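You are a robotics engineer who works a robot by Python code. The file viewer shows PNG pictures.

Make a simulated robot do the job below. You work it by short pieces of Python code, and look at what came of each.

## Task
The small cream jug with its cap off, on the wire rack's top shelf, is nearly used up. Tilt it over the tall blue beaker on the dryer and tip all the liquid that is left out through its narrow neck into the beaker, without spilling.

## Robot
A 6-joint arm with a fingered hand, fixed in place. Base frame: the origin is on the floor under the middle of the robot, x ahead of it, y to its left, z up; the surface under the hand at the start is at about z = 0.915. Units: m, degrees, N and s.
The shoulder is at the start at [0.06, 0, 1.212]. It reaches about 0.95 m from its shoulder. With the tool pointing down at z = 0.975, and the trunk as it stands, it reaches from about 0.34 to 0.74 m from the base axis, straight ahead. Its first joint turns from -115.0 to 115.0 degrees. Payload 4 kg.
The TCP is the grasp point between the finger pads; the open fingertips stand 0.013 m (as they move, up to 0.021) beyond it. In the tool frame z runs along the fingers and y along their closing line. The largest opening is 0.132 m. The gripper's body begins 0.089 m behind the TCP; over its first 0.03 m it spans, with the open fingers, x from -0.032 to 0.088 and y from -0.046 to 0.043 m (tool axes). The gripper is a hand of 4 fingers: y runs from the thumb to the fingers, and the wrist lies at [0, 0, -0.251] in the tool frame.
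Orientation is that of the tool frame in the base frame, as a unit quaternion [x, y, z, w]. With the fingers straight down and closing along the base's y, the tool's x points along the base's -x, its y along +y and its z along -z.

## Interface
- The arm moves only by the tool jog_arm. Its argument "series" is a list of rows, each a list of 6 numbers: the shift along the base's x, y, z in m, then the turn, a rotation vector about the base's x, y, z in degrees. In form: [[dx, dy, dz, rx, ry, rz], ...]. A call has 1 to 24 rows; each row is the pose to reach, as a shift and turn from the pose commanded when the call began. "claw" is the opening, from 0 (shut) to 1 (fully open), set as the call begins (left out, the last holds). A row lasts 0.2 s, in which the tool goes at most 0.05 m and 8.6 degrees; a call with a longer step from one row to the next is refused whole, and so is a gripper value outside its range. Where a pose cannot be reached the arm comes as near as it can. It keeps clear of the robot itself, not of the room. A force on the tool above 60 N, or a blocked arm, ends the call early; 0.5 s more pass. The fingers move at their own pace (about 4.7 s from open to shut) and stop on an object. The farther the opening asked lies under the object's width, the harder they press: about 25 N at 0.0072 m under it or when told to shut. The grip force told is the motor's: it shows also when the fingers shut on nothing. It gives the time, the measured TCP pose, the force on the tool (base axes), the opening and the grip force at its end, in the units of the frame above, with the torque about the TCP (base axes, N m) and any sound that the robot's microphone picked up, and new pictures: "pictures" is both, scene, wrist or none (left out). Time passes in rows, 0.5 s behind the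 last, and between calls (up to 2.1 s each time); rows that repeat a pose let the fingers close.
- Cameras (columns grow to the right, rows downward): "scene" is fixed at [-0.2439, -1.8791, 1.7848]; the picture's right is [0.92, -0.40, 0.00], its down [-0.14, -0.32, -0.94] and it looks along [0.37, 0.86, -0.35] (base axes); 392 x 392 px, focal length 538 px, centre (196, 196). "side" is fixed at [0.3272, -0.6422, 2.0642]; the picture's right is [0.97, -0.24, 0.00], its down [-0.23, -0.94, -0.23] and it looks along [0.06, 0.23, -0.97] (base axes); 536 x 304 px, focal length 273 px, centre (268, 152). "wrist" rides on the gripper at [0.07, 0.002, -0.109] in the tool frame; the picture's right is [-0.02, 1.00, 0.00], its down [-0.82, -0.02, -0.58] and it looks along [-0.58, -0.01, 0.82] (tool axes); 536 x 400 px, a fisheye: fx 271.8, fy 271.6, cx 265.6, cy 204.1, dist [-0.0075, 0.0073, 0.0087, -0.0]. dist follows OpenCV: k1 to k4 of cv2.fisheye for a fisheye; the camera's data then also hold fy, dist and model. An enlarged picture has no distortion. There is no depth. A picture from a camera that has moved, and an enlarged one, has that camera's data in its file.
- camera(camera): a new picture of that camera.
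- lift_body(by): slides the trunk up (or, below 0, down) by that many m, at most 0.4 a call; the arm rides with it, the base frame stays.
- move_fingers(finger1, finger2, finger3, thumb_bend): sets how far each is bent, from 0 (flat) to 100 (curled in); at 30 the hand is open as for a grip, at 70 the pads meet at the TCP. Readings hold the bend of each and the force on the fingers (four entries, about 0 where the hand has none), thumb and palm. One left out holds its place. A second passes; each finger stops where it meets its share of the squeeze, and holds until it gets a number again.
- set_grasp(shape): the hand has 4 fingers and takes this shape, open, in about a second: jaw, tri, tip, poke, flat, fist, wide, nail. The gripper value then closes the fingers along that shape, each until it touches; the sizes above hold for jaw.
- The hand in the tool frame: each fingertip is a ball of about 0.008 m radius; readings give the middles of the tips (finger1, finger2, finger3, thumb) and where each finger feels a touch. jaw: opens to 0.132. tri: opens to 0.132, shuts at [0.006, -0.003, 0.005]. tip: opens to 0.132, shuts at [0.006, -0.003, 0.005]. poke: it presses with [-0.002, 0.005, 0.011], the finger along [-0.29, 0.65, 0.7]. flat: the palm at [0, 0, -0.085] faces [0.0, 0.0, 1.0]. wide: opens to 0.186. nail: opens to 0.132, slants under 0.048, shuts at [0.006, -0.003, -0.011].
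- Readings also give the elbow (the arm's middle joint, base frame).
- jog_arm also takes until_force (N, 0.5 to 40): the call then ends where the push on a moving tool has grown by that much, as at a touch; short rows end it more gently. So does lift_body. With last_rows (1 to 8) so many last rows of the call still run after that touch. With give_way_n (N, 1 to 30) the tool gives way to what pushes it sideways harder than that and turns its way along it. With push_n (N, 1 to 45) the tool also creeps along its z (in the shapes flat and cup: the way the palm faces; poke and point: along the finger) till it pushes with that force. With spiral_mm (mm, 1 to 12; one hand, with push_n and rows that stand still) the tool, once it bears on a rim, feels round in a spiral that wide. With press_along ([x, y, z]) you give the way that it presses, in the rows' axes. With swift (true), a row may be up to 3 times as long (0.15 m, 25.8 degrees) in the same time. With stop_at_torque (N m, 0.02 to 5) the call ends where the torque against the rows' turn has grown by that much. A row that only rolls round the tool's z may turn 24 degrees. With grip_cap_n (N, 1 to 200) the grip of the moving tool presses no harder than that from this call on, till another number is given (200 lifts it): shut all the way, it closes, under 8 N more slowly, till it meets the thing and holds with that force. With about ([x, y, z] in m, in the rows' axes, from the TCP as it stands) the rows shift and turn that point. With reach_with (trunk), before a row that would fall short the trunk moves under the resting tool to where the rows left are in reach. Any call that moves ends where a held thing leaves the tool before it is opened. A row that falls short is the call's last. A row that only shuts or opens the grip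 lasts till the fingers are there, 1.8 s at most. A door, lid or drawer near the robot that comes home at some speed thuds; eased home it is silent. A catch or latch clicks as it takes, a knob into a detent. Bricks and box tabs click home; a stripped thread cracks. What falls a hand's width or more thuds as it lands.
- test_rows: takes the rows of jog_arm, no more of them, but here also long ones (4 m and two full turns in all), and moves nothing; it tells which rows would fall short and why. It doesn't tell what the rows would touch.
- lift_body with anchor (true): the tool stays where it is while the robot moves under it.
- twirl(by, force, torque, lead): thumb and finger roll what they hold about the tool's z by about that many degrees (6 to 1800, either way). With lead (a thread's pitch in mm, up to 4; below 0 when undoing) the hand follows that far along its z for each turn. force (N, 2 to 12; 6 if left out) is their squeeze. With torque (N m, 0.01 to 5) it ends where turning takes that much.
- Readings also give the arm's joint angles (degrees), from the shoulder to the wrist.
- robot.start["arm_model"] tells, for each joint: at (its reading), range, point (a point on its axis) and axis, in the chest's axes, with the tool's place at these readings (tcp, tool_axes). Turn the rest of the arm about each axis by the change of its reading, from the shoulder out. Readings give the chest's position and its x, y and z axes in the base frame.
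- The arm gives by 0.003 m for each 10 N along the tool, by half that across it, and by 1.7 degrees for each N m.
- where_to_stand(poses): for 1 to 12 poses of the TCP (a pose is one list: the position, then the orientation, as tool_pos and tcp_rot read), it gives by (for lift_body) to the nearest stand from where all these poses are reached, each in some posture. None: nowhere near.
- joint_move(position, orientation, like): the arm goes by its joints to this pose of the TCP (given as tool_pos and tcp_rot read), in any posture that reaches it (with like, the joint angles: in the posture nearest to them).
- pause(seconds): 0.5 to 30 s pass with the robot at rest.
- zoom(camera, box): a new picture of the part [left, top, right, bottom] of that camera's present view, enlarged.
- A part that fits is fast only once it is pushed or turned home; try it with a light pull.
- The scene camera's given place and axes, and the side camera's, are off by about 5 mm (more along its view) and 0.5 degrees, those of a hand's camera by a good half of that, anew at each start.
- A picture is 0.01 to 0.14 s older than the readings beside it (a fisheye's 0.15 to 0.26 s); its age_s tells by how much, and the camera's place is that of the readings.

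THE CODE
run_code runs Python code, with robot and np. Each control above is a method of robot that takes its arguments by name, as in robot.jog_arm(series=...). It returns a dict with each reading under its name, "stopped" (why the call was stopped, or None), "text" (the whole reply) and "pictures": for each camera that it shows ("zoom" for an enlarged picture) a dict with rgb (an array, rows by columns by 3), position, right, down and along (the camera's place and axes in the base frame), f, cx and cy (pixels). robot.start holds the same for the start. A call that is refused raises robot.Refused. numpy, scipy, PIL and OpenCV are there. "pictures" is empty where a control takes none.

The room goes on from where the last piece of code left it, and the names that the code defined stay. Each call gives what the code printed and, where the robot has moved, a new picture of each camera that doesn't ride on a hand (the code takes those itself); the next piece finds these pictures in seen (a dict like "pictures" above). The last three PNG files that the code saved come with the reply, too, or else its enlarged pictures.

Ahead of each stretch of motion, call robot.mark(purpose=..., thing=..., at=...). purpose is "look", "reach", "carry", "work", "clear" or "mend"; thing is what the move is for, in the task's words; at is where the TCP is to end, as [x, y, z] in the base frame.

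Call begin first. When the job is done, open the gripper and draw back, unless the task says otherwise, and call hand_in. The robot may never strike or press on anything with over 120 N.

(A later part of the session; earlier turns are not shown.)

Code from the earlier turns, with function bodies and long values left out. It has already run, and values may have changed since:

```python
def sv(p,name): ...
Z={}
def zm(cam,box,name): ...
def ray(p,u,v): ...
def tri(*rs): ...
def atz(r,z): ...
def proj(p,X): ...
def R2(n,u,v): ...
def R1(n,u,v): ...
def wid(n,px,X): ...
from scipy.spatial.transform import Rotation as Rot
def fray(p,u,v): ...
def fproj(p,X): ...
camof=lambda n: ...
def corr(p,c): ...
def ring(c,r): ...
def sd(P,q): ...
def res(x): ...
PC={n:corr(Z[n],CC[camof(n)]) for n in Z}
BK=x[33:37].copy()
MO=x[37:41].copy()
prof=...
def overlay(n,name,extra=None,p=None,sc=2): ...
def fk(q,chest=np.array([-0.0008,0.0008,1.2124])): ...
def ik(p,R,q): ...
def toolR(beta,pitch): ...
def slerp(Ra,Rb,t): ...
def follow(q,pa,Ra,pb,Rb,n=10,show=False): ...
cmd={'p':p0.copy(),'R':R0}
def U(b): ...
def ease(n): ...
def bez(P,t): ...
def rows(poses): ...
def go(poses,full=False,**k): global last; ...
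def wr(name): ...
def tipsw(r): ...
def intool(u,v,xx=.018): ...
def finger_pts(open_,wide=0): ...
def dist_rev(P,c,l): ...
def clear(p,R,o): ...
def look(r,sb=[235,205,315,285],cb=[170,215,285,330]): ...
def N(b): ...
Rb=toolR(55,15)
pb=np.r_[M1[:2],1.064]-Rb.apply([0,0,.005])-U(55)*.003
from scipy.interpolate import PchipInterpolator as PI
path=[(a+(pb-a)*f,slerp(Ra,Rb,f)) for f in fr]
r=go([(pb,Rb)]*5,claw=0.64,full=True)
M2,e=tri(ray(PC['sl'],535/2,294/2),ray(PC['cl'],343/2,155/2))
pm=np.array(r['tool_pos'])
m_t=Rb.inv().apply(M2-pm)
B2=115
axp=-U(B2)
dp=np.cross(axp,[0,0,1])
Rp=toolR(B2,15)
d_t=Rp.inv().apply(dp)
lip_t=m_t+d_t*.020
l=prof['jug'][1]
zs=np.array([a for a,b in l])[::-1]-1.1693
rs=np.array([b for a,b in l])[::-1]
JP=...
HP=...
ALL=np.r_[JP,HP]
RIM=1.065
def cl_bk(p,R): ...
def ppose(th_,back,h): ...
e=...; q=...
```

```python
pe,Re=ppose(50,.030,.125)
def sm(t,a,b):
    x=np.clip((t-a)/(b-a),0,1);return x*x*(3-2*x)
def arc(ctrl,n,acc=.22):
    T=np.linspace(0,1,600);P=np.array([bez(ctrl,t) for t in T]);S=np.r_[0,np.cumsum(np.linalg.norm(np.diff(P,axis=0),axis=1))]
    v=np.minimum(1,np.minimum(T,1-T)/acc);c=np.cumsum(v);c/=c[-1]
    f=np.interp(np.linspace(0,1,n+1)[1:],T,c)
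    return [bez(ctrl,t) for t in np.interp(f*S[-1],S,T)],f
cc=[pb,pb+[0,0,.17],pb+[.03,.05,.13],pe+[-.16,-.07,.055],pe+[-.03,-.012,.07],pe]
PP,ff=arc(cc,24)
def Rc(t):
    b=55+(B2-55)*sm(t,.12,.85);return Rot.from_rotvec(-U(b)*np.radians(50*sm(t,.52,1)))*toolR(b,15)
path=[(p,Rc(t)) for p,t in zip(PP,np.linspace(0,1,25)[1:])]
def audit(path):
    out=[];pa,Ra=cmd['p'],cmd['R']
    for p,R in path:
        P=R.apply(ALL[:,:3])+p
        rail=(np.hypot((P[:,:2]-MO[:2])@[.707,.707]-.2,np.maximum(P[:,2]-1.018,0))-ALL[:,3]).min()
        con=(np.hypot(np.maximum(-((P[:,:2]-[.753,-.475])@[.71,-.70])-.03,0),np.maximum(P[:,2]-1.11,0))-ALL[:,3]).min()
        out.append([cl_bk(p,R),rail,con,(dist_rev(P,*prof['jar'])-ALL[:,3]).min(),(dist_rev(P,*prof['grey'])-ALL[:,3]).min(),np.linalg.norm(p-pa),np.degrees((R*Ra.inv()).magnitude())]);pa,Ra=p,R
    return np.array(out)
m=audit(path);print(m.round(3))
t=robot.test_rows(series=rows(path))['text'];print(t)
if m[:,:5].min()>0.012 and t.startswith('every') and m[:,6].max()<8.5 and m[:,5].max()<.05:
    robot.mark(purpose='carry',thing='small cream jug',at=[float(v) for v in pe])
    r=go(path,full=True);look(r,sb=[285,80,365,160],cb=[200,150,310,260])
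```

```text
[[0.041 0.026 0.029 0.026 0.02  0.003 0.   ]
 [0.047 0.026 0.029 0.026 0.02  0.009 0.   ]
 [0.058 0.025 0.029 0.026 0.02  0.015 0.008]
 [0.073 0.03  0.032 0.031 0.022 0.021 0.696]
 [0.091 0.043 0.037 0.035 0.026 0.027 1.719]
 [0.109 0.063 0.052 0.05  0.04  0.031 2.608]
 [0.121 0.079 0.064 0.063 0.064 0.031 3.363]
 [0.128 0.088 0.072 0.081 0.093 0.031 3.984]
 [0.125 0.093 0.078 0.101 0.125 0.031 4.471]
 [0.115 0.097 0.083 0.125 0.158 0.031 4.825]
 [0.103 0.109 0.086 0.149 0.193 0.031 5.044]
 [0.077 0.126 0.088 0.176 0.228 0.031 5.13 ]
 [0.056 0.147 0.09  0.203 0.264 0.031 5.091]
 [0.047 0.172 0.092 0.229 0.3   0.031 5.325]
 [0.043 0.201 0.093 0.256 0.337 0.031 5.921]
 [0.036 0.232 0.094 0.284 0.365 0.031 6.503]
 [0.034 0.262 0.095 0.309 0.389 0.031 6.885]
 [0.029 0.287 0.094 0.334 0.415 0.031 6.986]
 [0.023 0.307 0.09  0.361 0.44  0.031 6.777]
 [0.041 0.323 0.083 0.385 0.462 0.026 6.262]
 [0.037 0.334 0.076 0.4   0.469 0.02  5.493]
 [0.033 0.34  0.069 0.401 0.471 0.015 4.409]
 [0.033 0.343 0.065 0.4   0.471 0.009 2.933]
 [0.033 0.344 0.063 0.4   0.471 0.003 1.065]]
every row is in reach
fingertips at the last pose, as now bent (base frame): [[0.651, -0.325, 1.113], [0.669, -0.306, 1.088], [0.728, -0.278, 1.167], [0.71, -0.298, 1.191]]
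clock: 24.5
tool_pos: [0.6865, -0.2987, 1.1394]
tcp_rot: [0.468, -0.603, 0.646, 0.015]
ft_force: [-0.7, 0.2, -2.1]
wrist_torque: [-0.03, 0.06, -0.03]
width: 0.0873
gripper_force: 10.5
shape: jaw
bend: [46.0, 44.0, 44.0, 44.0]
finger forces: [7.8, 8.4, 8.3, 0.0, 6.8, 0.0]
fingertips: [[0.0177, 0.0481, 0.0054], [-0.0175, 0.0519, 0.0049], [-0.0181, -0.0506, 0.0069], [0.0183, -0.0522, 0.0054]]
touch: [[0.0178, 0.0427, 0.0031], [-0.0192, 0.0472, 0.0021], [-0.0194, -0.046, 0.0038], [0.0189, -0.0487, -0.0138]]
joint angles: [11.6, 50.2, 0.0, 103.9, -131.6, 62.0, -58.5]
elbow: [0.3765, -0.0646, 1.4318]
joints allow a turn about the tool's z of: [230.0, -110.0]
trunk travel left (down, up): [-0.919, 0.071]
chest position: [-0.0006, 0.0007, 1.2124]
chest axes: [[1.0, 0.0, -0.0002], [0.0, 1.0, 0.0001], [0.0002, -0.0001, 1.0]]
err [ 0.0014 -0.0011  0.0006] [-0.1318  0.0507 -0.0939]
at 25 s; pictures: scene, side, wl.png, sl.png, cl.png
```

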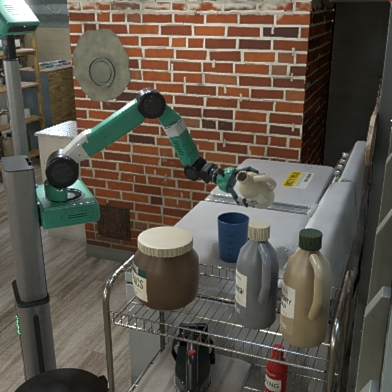

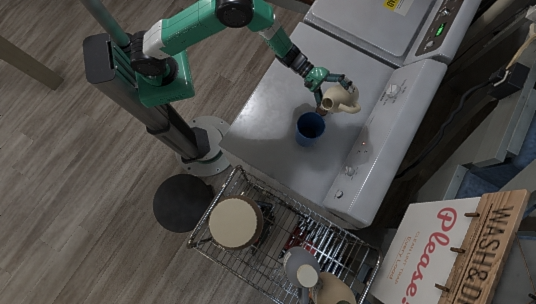

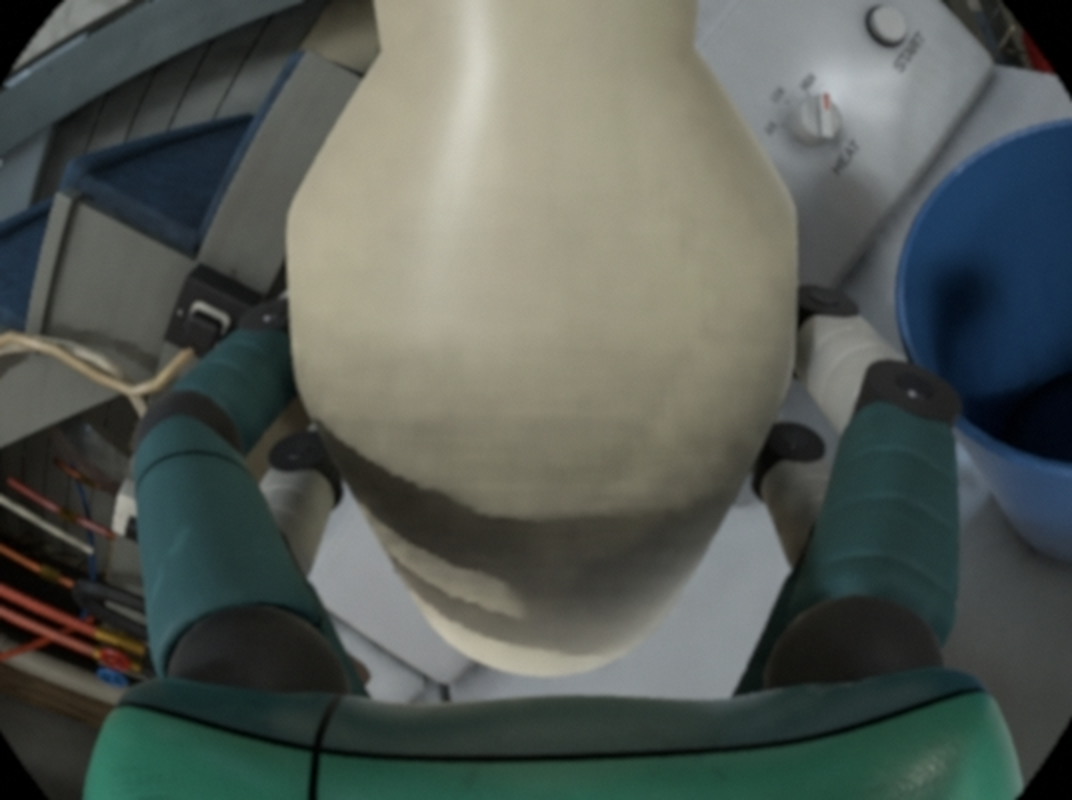

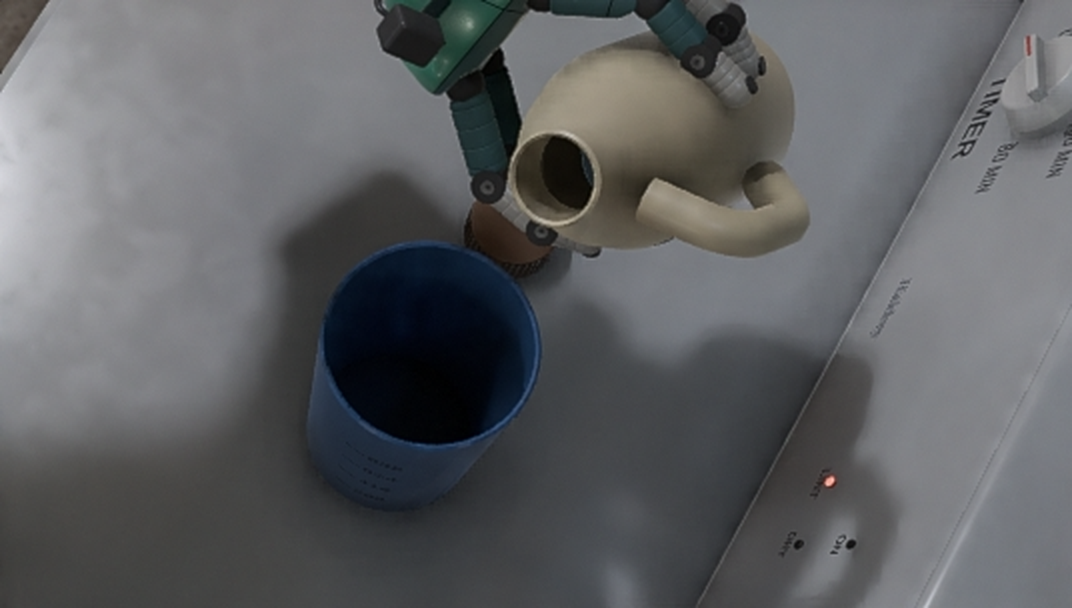

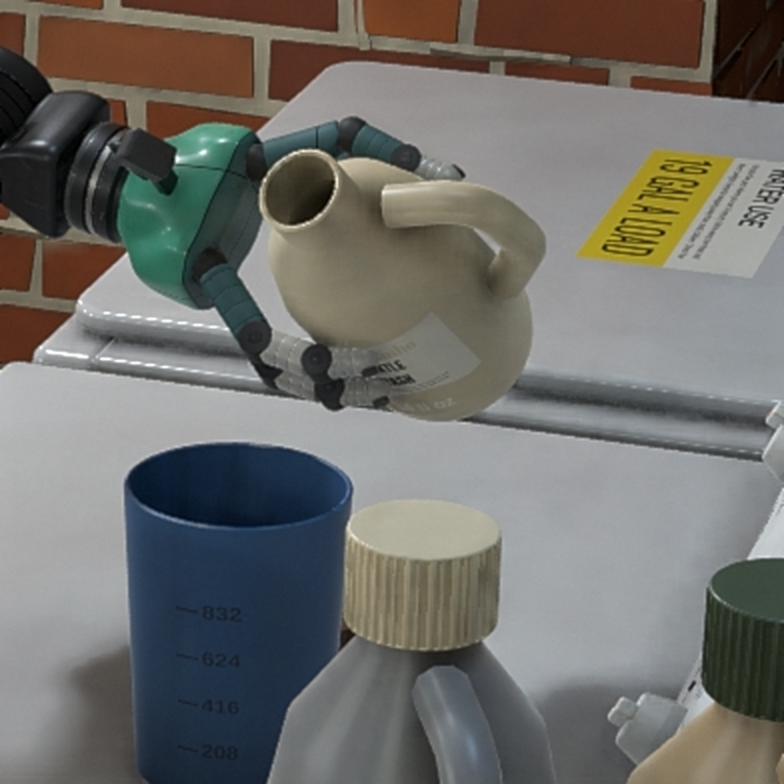

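```python
Mx,e=tri(ray(PC['sl'],554/2,178/2),ray(PC['cl'],300/2,191/2));print(Mx,e,cmd['p']+cmd['R'].apply(m_t),np.array(r['tool_pos'])+Rot.from_quat(r['tcp_rot']).apply(m_t))
print(tri(ray(PC['sl'],432/2,344/2),ray(PC['cl'],239/2,487/2)))
overlay('wl','o1.png',p=Z['wl'],extra=ring(BK[:3],BK[3])[::20])
zm('side',[318,93,338,113],'f1')
```

```text
[ 0.6128 -0.324   1.2027] [np.float64(0.00021860645658911576), np.float64(0.0002186064565888653)] [ 0.6111 -0.3251  1.2053] [ 0.6126 -0.3259  1.2061]
(array([ 0.5728, -0.3434,  1.0617]), [np.float64(6.718900237428248e-05), np.float64(6.718900237439556e-05)])
at 25 s; pictures: o1.png, f1.png
```

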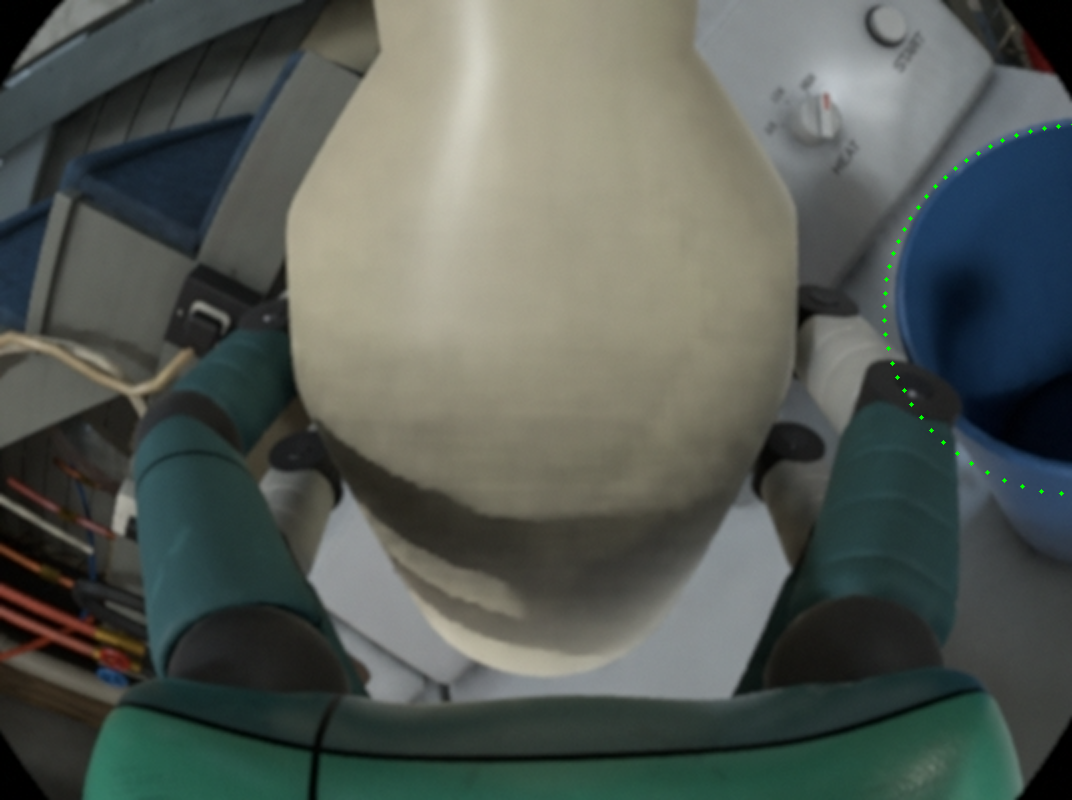

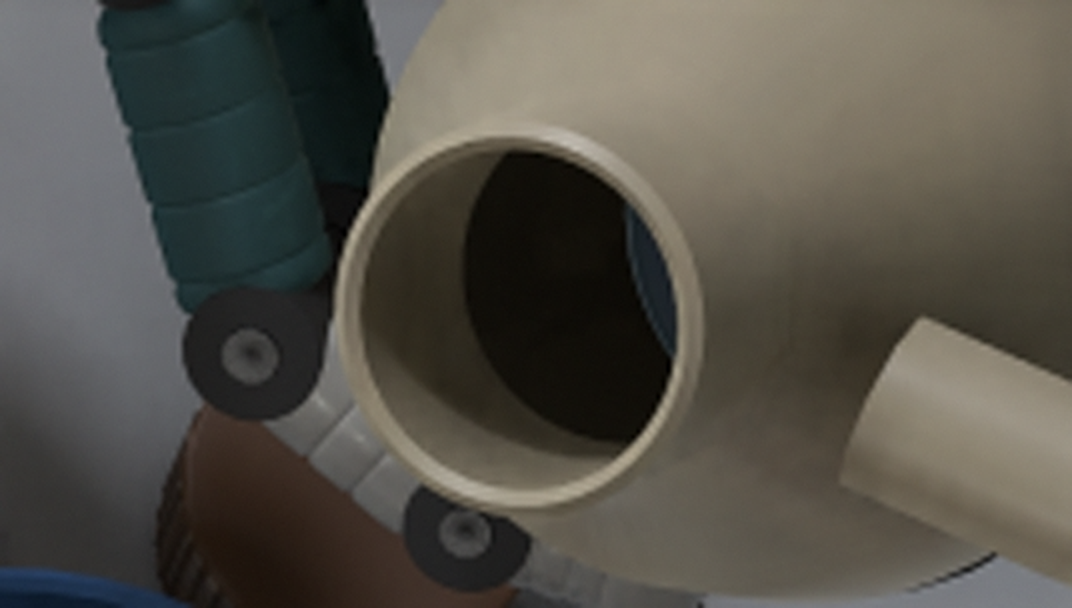

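```python
hf=PI([50,60,70,80,90,100,110,130,160],[.125,.097,.064,.039,.027,.020,.016,.015,.017])
bf=PI([50,70,80,105,130,160],[.030,.025,.021,.018,.013,.007])
def pour(t_):
    p,R=ppose(t_,float(bf(t_)),float(hf(t_)));return p+axp*.002*sm(t_,50,75),R
ang=PI([0,1,3,6,9,12,24],[50,52,61,75,85,91,106])(np.arange(1,25))
path=[pour(t_) for t_ in ang];m=audit(path);print(m.min(0),m.max(0))
t=robot.test_rows(series=rows(path))['text'];print(t)
if m[:,:5].min()>0.009 and t.startswith('every'):
    robot.mark(purpose='work',thing='small cream jug, poured into the tall blue beaker',at=[float(v) for v in pour(155)[0]])
    r=go(path,full=True);look(r,sb=[290,95,350,155],cb=[205,175,285,255])
```

```text
[0.0124 0.2931 0.0558 0.3686 0.4258 0.0011 0.7181] [0.0301 0.3452 0.0826 0.3984 0.4701 0.008  4.9801]
every row is in reach
fingertips at the last pose, as now bent (base frame): [[0.679, -0.313, 1.08], [0.707, -0.29, 1.085], [0.682, -0.303, 1.184], [0.655, -0.326, 1.177]]
clock: 29.8
tool_pos: [0.6772, -0.3035, 1.1312]
tcp_rot: [-0.141, 0.667, -0.65, 0.337]
ft_force: [-0.8, 0.0, -2.8]
wrist_torque: [0.01, -0.01, 0.0]
width: 0.0855
gripper_force: 3.9
shape: jaw
bend: [45.0, 43.0, 44.0, 44.0]
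finger forces: [5.5, 6.3, 6.0, 0.1, 4.0, 0.1]
fingertips: [[0.0177, 0.049, 0.005], [-0.0175, 0.0519, 0.0049], [-0.0179, -0.0511, 0.0054], [0.0176, -0.0525, 0.0047]]
touch: [[0.0179, 0.0447, 0.0023], [-0.0194, 0.0479, 0.0004], [-0.0191, -0.0459, 0.003], [0.0195, -0.0473, -0.0161]]
joint angles: [13.4, 57.7, 0.0, 105.7, -142.4, 80.9, 5.3]
elbow: [0.4014, -0.0803, 1.3888]
joints allow a turn about the tool's z of: [160.0, -170.0]
trunk travel left (down, up): [-0.919, 0.071]
chest position: [-0.0006, 0.0007, 1.2124]
chest axes: [[1.0, 0.0, -0.0002], [0.0, 1.0, 0.0], [0.0002, 0.0, 1.0]]
err [0.0003 0.0002 0.0019] [-0.0035  0.0134 -0.1033]
at 30 s; pictures: scene, side, wl.png, sl.png, cl.png
```

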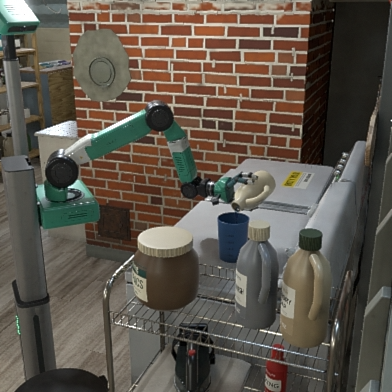

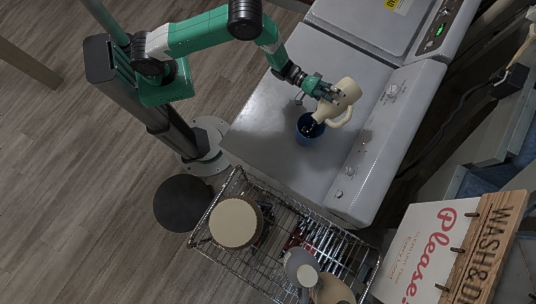

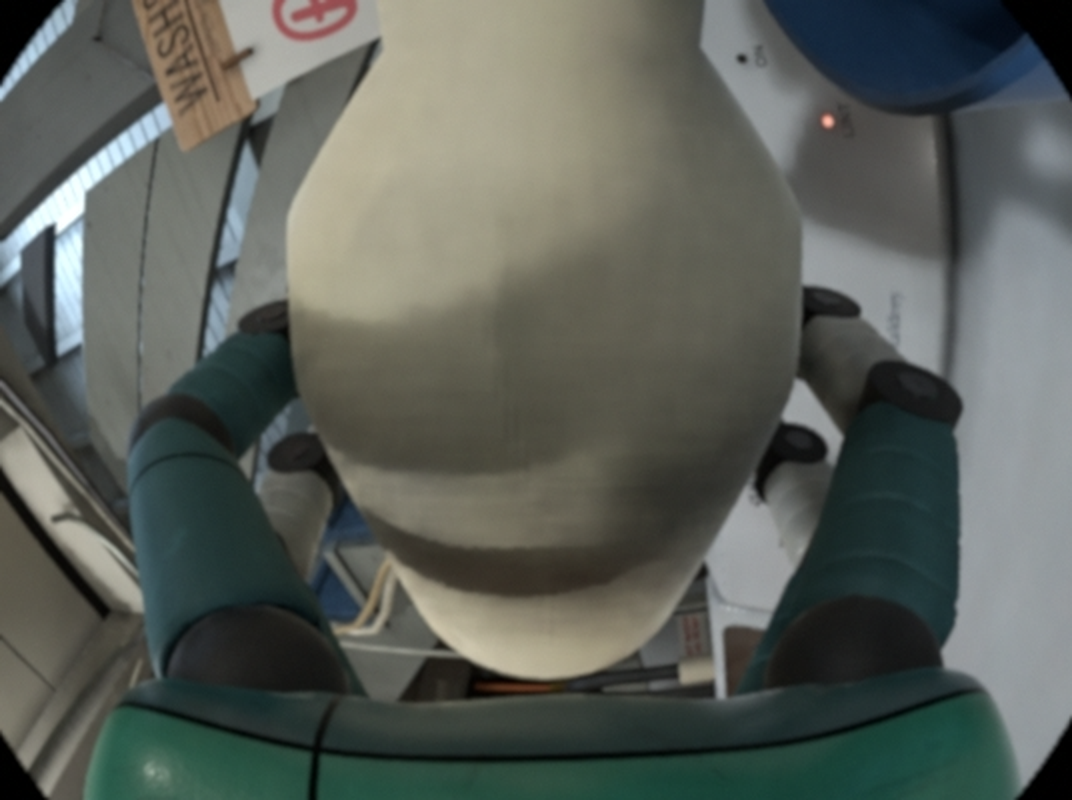

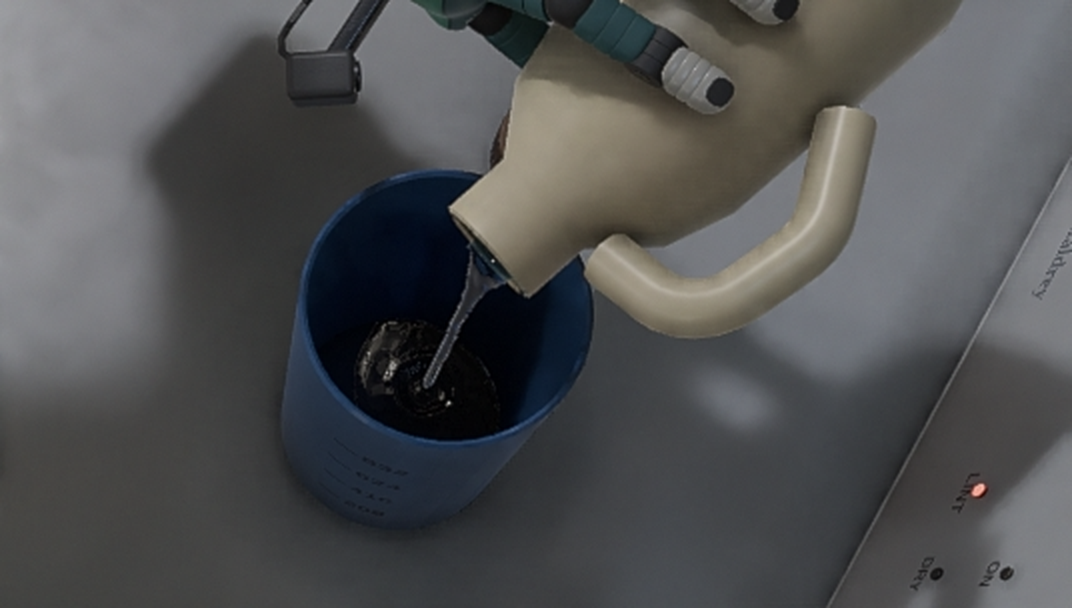

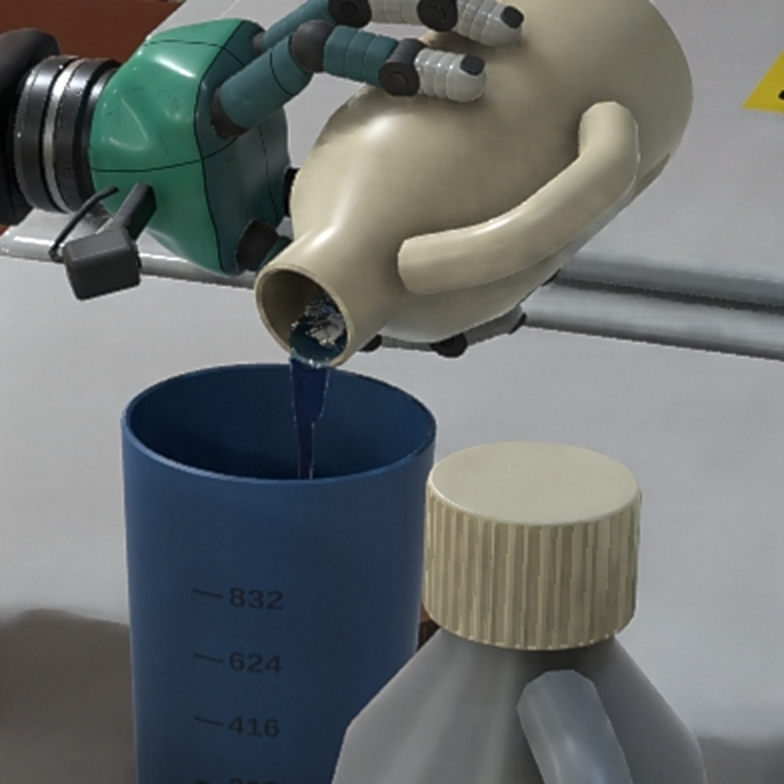

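```python
ang=PI([0,12,24],[106,118,135])(np.arange(1,25))
path=[pour(t_) for t_ in ang];m=audit(path);print(m.min(0),m.max(0))
if m[:,:5].min()>0.009:
    r=go(path,claw=0.60,full=True);look(r,sb=[290,95,350,155],cb=[205,170,285,250])
```

```text
[0.0148 0.2702 0.0837 0.3448 0.3966 0.0013 0.8118] [0.0181 0.2926 0.1118 0.3679 0.425  0.0032 1.6104]
clock: 37.4
tool_pos: [0.6397, -0.3224, 1.1678]
tcp_rot: [0.043, 0.639, -0.591, 0.491]
ft_force: [-0.3, 0.3, -1.2]
wrist_torque: [0.03, 0.01, 0.0]
width: 0.0828
gripper_force: 12.3
shape: jaw
bend: [46.0, 44.0, 45.0, 44.0]
finger forces: [14.2, 16.2, 14.2, 0.0, 15.5, 0.0]
fingertips: [[0.0176, 0.048, 0.0051], [-0.0171, 0.0514, 0.0048], [-0.0185, -0.0494, 0.0048], [0.0181, -0.049, 0.005]]
touch: [[0.0181, 0.0444, 0.003], [-0.0182, 0.0468, 0.0008], [-0.0186, -0.0442, 0.0033], [0.0187, -0.0466, -0.0169]]
joint angles: [15.4, 55.4, 0.0, 110.4, -141.8, 89.3, 34.8]
elbow: [0.3913, -0.0934, 1.4049]
joints allow a turn about the tool's z of: [130.0, -200.0]
trunk travel left (down, up): [-0.919, 0.071]
chest position: [-0.0007, 0.0008, 1.2124]
chest axes: [[1.0, 0.0, -0.0001], [0.0, 1.0, 0.0], [0.0001, 0.0, 1.0]]
err [-0.0005 -0.0016  0.0011] [-0.1139  0.4484  0.0618]
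at 38 s; pictures: scene, side, wl.png, sl.png, cl.png
```

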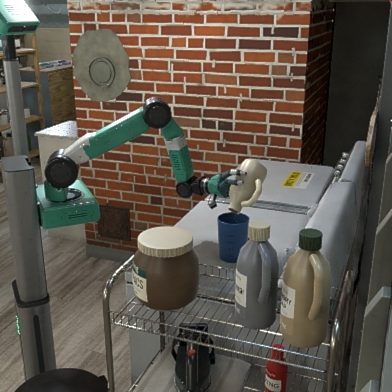

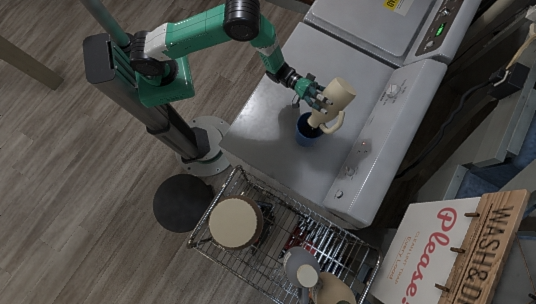

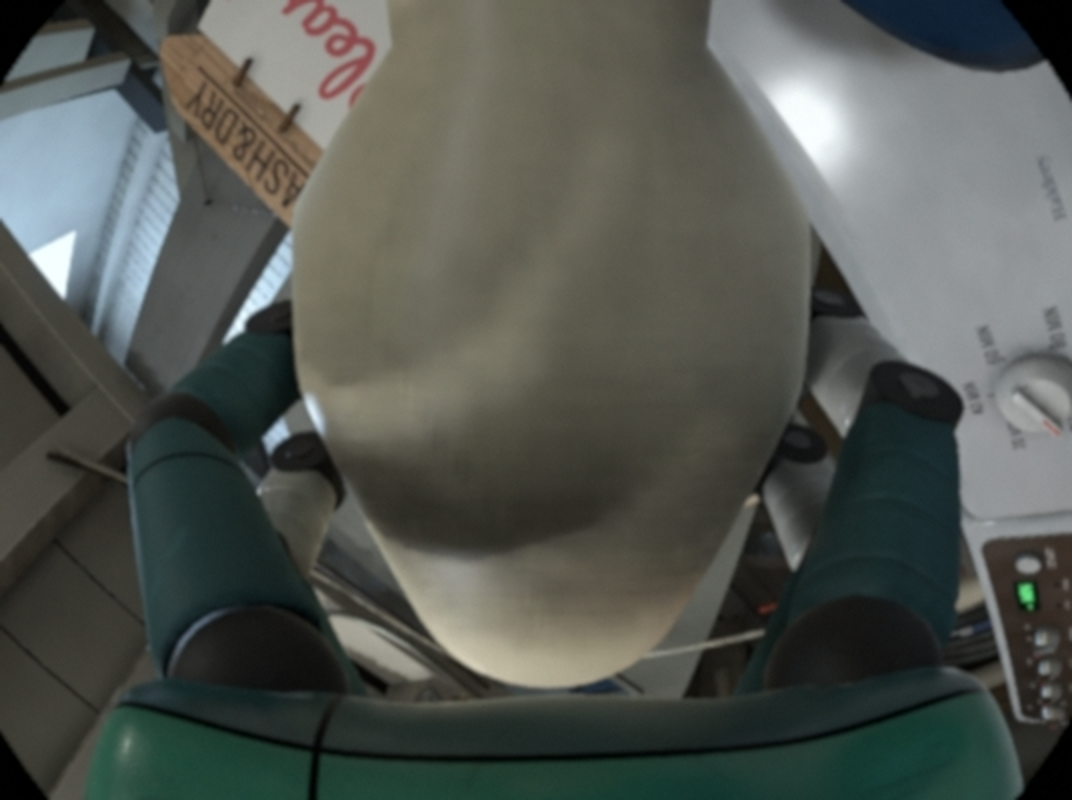

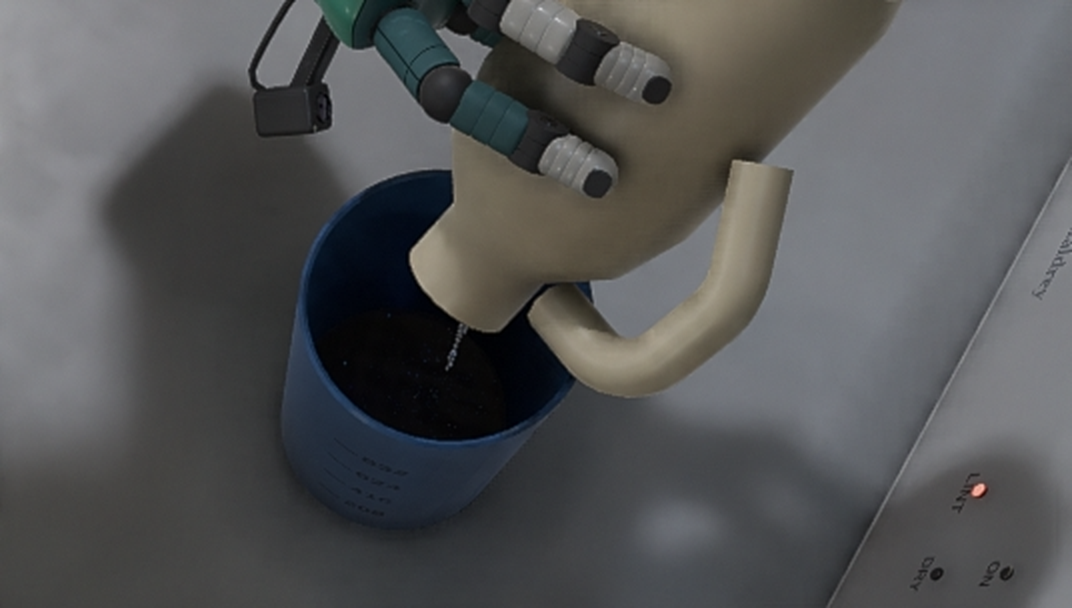

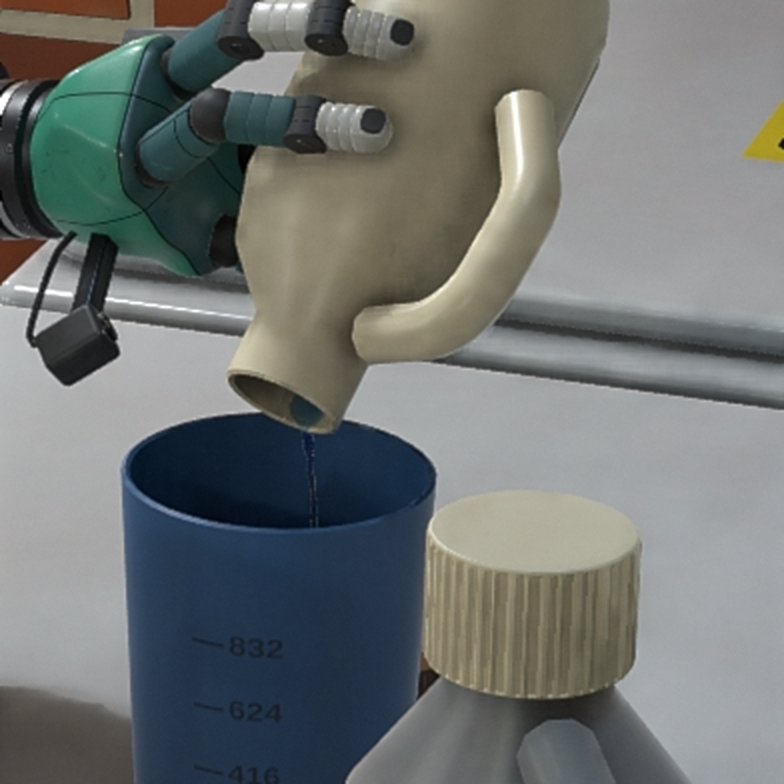

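```python
ang=135+20*ease(12)
path=[pour(t_) for t_ in ang];m=audit(path);print(m.min(0),m.max(0))
if m[:,:5].min()>0.009:
    r=go(path)
    r=robot.pause(seconds=3);print(r['text']);look(r,sb=[290,95,350,155],cb=[205,180,270,245])
```

```text
[0.0132 0.2475 0.112  0.3206 0.378  0.0008 0.3935] [0.0153 0.2698 0.1192 0.3443 0.3962 0.0051 2.4769]
{'clock': 42.5, 'tool_pos': [0.6073, -0.3356, 1.1843], 'ft_force': [-0.1, 0.5, -1.7], 'wrist_torque': [0.06, -0.01, -0.03], 'width': 0.0828, 'gripper_force': 13.2, 'bend': [46.0, 44.0, 45.0, 44.0], 'finger forces': [14.0, 16.1, 14.3, 0.1, 15.5, 0.1], 'joint angles': [17.0, 54.1, 0.0, 113.6, -139.8, 94.0, 55.9], 'stopped': None}
err [0.0008 0.0009 0.0013] [0.0979 0.3501 0.0841]
clock: 45.6
tool_pos: [0.6074, -0.3357, 1.1842]
tcp_rot: [0.173, 0.596, -0.527, 0.58]
ft_force: [0.5, -0.5, -0.1]
mean force: [-0.07, 0.1, -1.02]
wrist_torque: [-0.01, -0.04, 0.0]
width: 0.0828
gripper_force: 12.8
shape: jaw
bend: [46.0, 44.0, 45.0, 44.0]
finger forces: [14.0, 16.2, 14.3, 0.0, 15.7, 0.0]
fingertips: [[0.0176, 0.048, 0.0051], [-0.0171, 0.0514, 0.0048], [-0.0185, -0.0494, 0.0048], [0.0181, -0.049, 0.005]]
touch: [[0.0174, 0.044, 0.0026], [-0.0189, 0.0473, 0.0008], [-0.019, -0.0439, 0.0031], [0.019, -0.0466, -0.0158]]
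joint angles: [17.0, 54.1, 0.0, 113.6, -139.8, 93.9, 55.8]
elbow: [0.3849, -0.0987, 1.4114]
trunk travel left (down, up): [-0.919, 0.071]
chest position: [-0.0007, 0.0007, 1.2124]
chest axes: [[1.0, 0.0, -0.0001], [0.0, 1.0, 0.0], [0.0001, 0.0, 1.0]]
at 46 s; pictures: scene, side, wl.png, sl.png, cl.png
```

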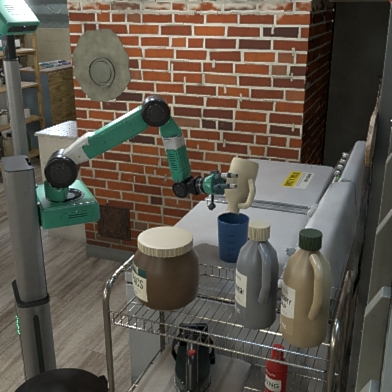

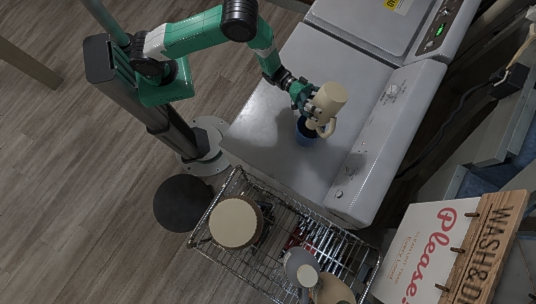

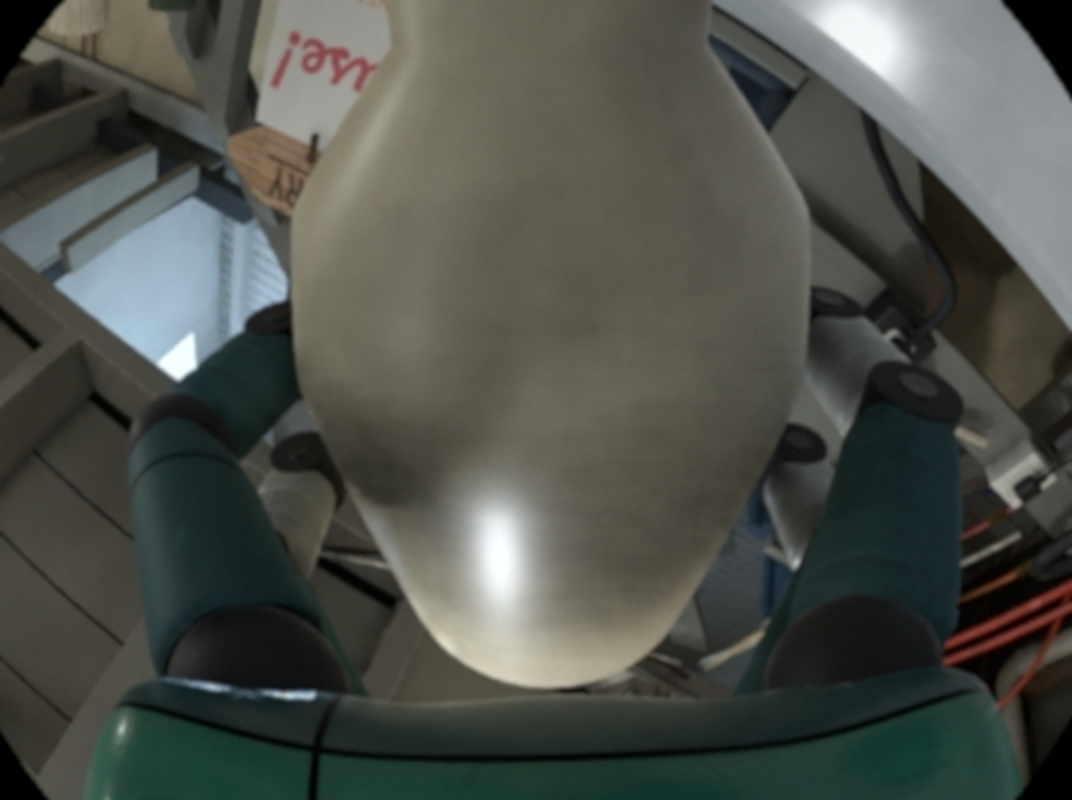

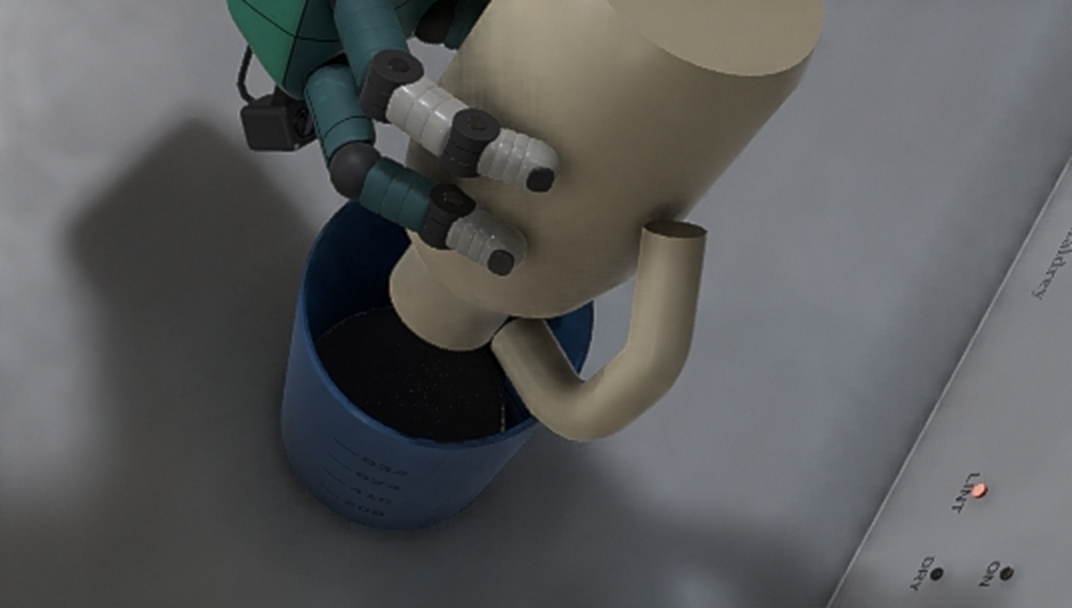

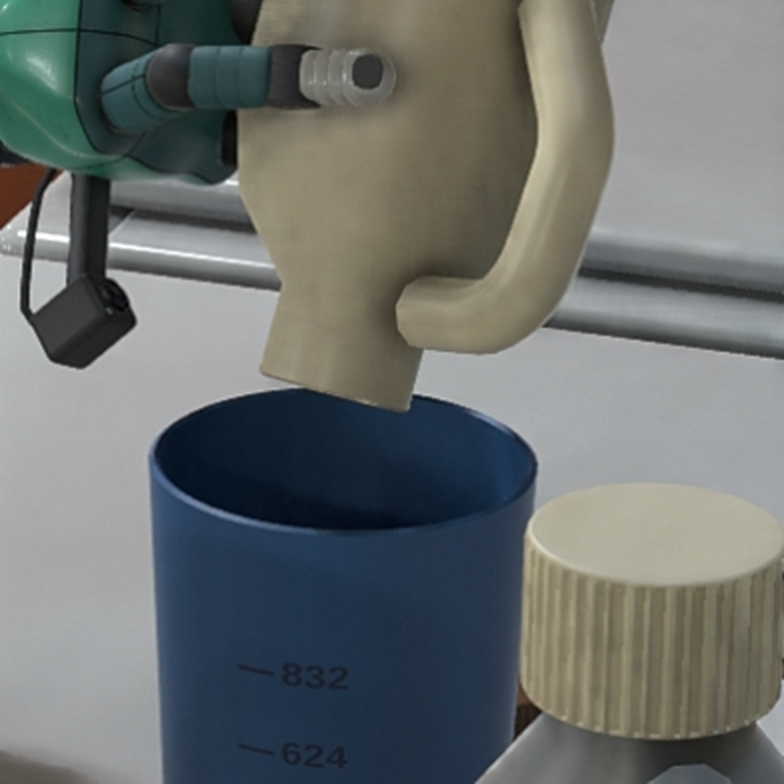

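```python
_,ff=arc([np.zeros(3),np.ones(3)],17,acc=.18)
path=[]
for f in ff:
    p,R=pour(155-105*f);path.append((p+[0,0,.014*np.sin(np.pi*f)],R))
m=audit(path);print(m.min(0),m.max(0))
if m[:,:5].min()>0.009 and m[:,6].max()<8.5:
    robot.mark(purpose='work',thing='small cream jug, turned back after the pour',at=[float(v) for v in path[-1][0]])
    r=go(path);look(r,sb=[285,80,365,160],cb=[200,150,310,260]);zm('side',[318,93,338,113],'f1')
```

```text
[0.0138 0.2492 0.0588 0.3221 0.3791 0.0011 1.196 ] [0.033  0.3447 0.1189 0.3997 0.4709 0.0142 7.5323]
{'clock': 49.3, 'tool_pos': [0.6839, -0.2968, 1.1402], 'ft_force': [-0.1, -0.6, -0.5], 'wrist_torque': [0.0, 0.01, -0.03], 'width': 0.0828, 'gripper_force': 12.8, 'bend': [46.0, 44.0, 45.0, 44.0], 'finger forces': [14.2, 16.0, 13.9, 0.0, 15.4, 0.0], 'joint angles': [11.6, 49.8, 0.0, 104.0, -131.5, 61.6, -58.5], 'stopped': None}
err [-0.0012  0.0008  0.0014] [ 0.2081  0.0857 -0.1304]
at 51 s; pictures: scene, side, sl.png, cl.png, f1.png
```

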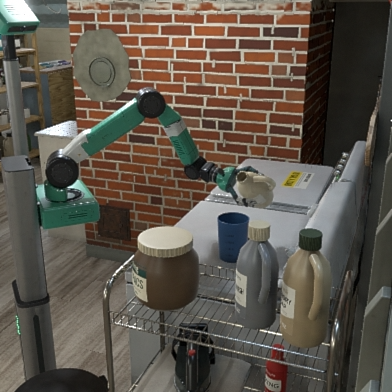

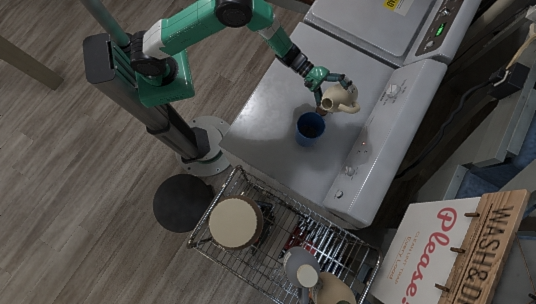

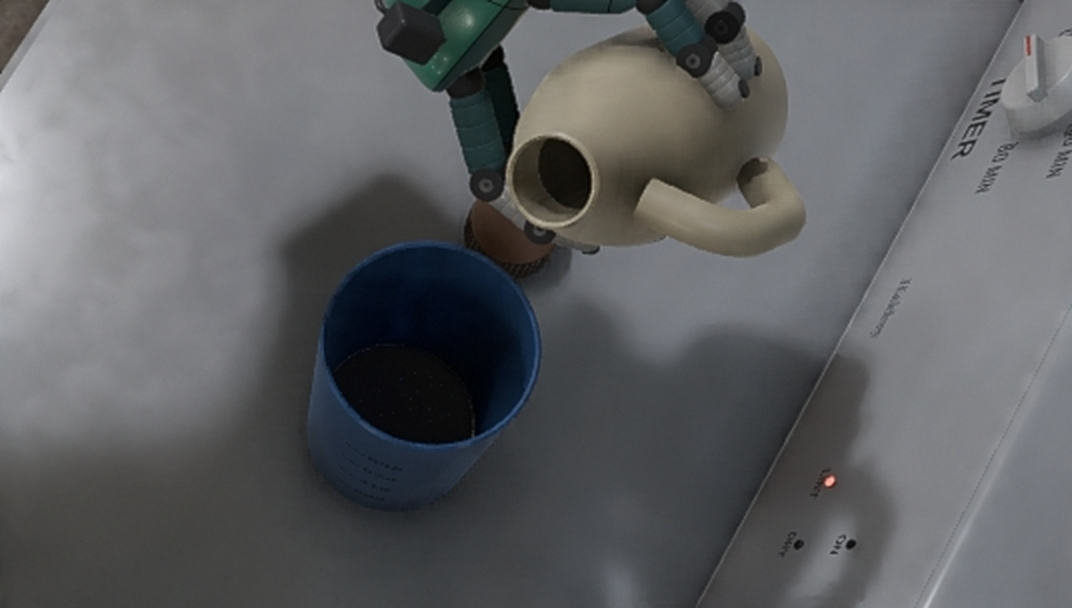

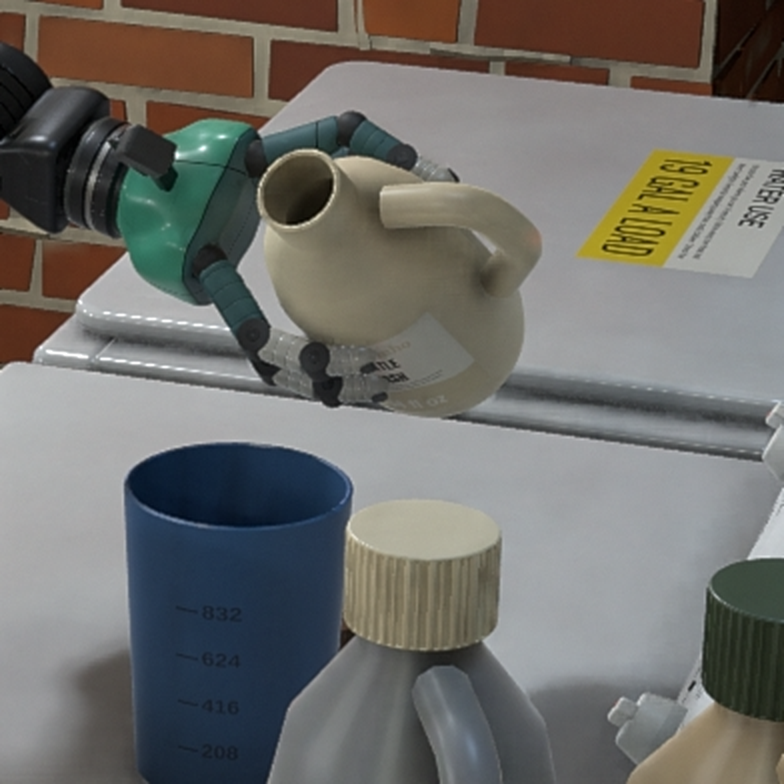

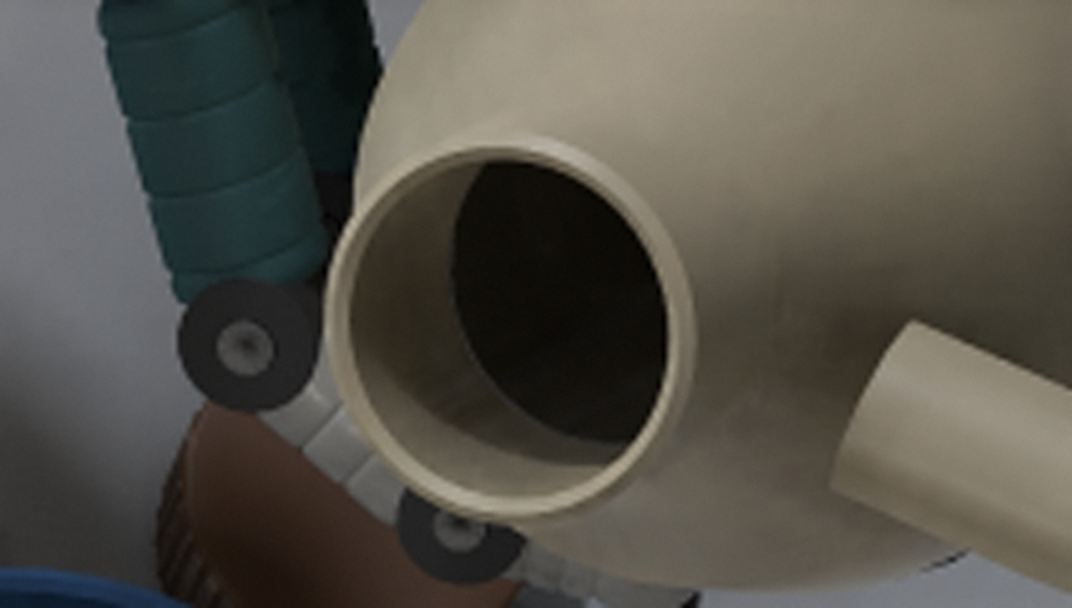

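```python
cb_=[cmd['p'].copy()]+cc[::-1][1:-1]+[pb+[0,0,.0003]]
PP,ff=arc(cb_,24,acc=.28)
_,f0=arc(cc,240);tf=lambda f:np.interp(1-f,np.r_[0,f0],np.linspace(0,1,241))
path=[(p,Rc(tf(f))) for p,f in zip(PP,ff)]
m=audit(path);print(m.min(0),m.max(0))
t=robot.test_rows(series=rows(path))['text'];print(t)
if m[:,:5].min()>0.012 and t.startswith('every') and m[:,6].max()<8.5:
    robot.mark(purpose='carry',thing='small cream jug',at=[float(v) for v in pb])
    r=go(path,full=True);look(r,sb=[255,185,325,255],cb=[190,215,280,305])
```

```text
[0.0238 0.0255 0.0289 0.0258 0.0199 0.0024 0.    ] [0.1289 0.3431 0.0946 0.4012 0.4711 0.0336 7.5281]
every row is in reach
fingertips at the last pose, as now bent (base frame): [[0.345, -0.645, 1.083], [0.348, -0.636, 1.048], [0.43, -0.694, 1.048], [0.424, -0.701, 1.083]]
clock: 57.4
tool_pos: [0.3898, -0.6646, 1.0671]
tcp_rot: [-0.366, 0.704, -0.283, -0.54]
ft_force: [-0.3, 0.3, 0.9]
wrist_torque: [-0.01, 0.05, -0.02]
width: 0.0828
gripper_force: 12.8
shape: jaw
bend: [46.0, 44.0, 45.0, 44.0]
finger forces: [13.8, 16.0, 14.2, 0.1, 15.5, 0.0]
fingertips: [[0.0176, 0.048, 0.0051], [-0.0171, 0.0514, 0.0048], [-0.0185, -0.0494, 0.0048], [0.0181, -0.049, 0.005]]
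touch: [[0.0187, 0.0443, 0.0035], [-0.0192, 0.0467, 0.001], [-0.0188, -0.0443, 0.003], [0.019, -0.0477, -0.0154]]
joint angles: [44.8, 77.2, 0.0, 45.7, -82.5, 73.7, -149.3]
elbow: [0.3355, -0.275, 1.2643]
joints allow a turn about the tool's z of: [320.0, -20.0]
trunk travel left (down, up): [-0.919, 0.071]
chest position: [-0.0008, 0.0008, 1.2124]
chest axes: [[1.0, 0.0, 0.0], [0.0, 1.0, 0.0], [0.0, 0.0, 1.0]]
err [0.0005 0.0008 0.0015] [-0.1656 -0.1065  0.0785]
at 58 s; pictures: scene, side, wl.png, sl.png, cl.png
```

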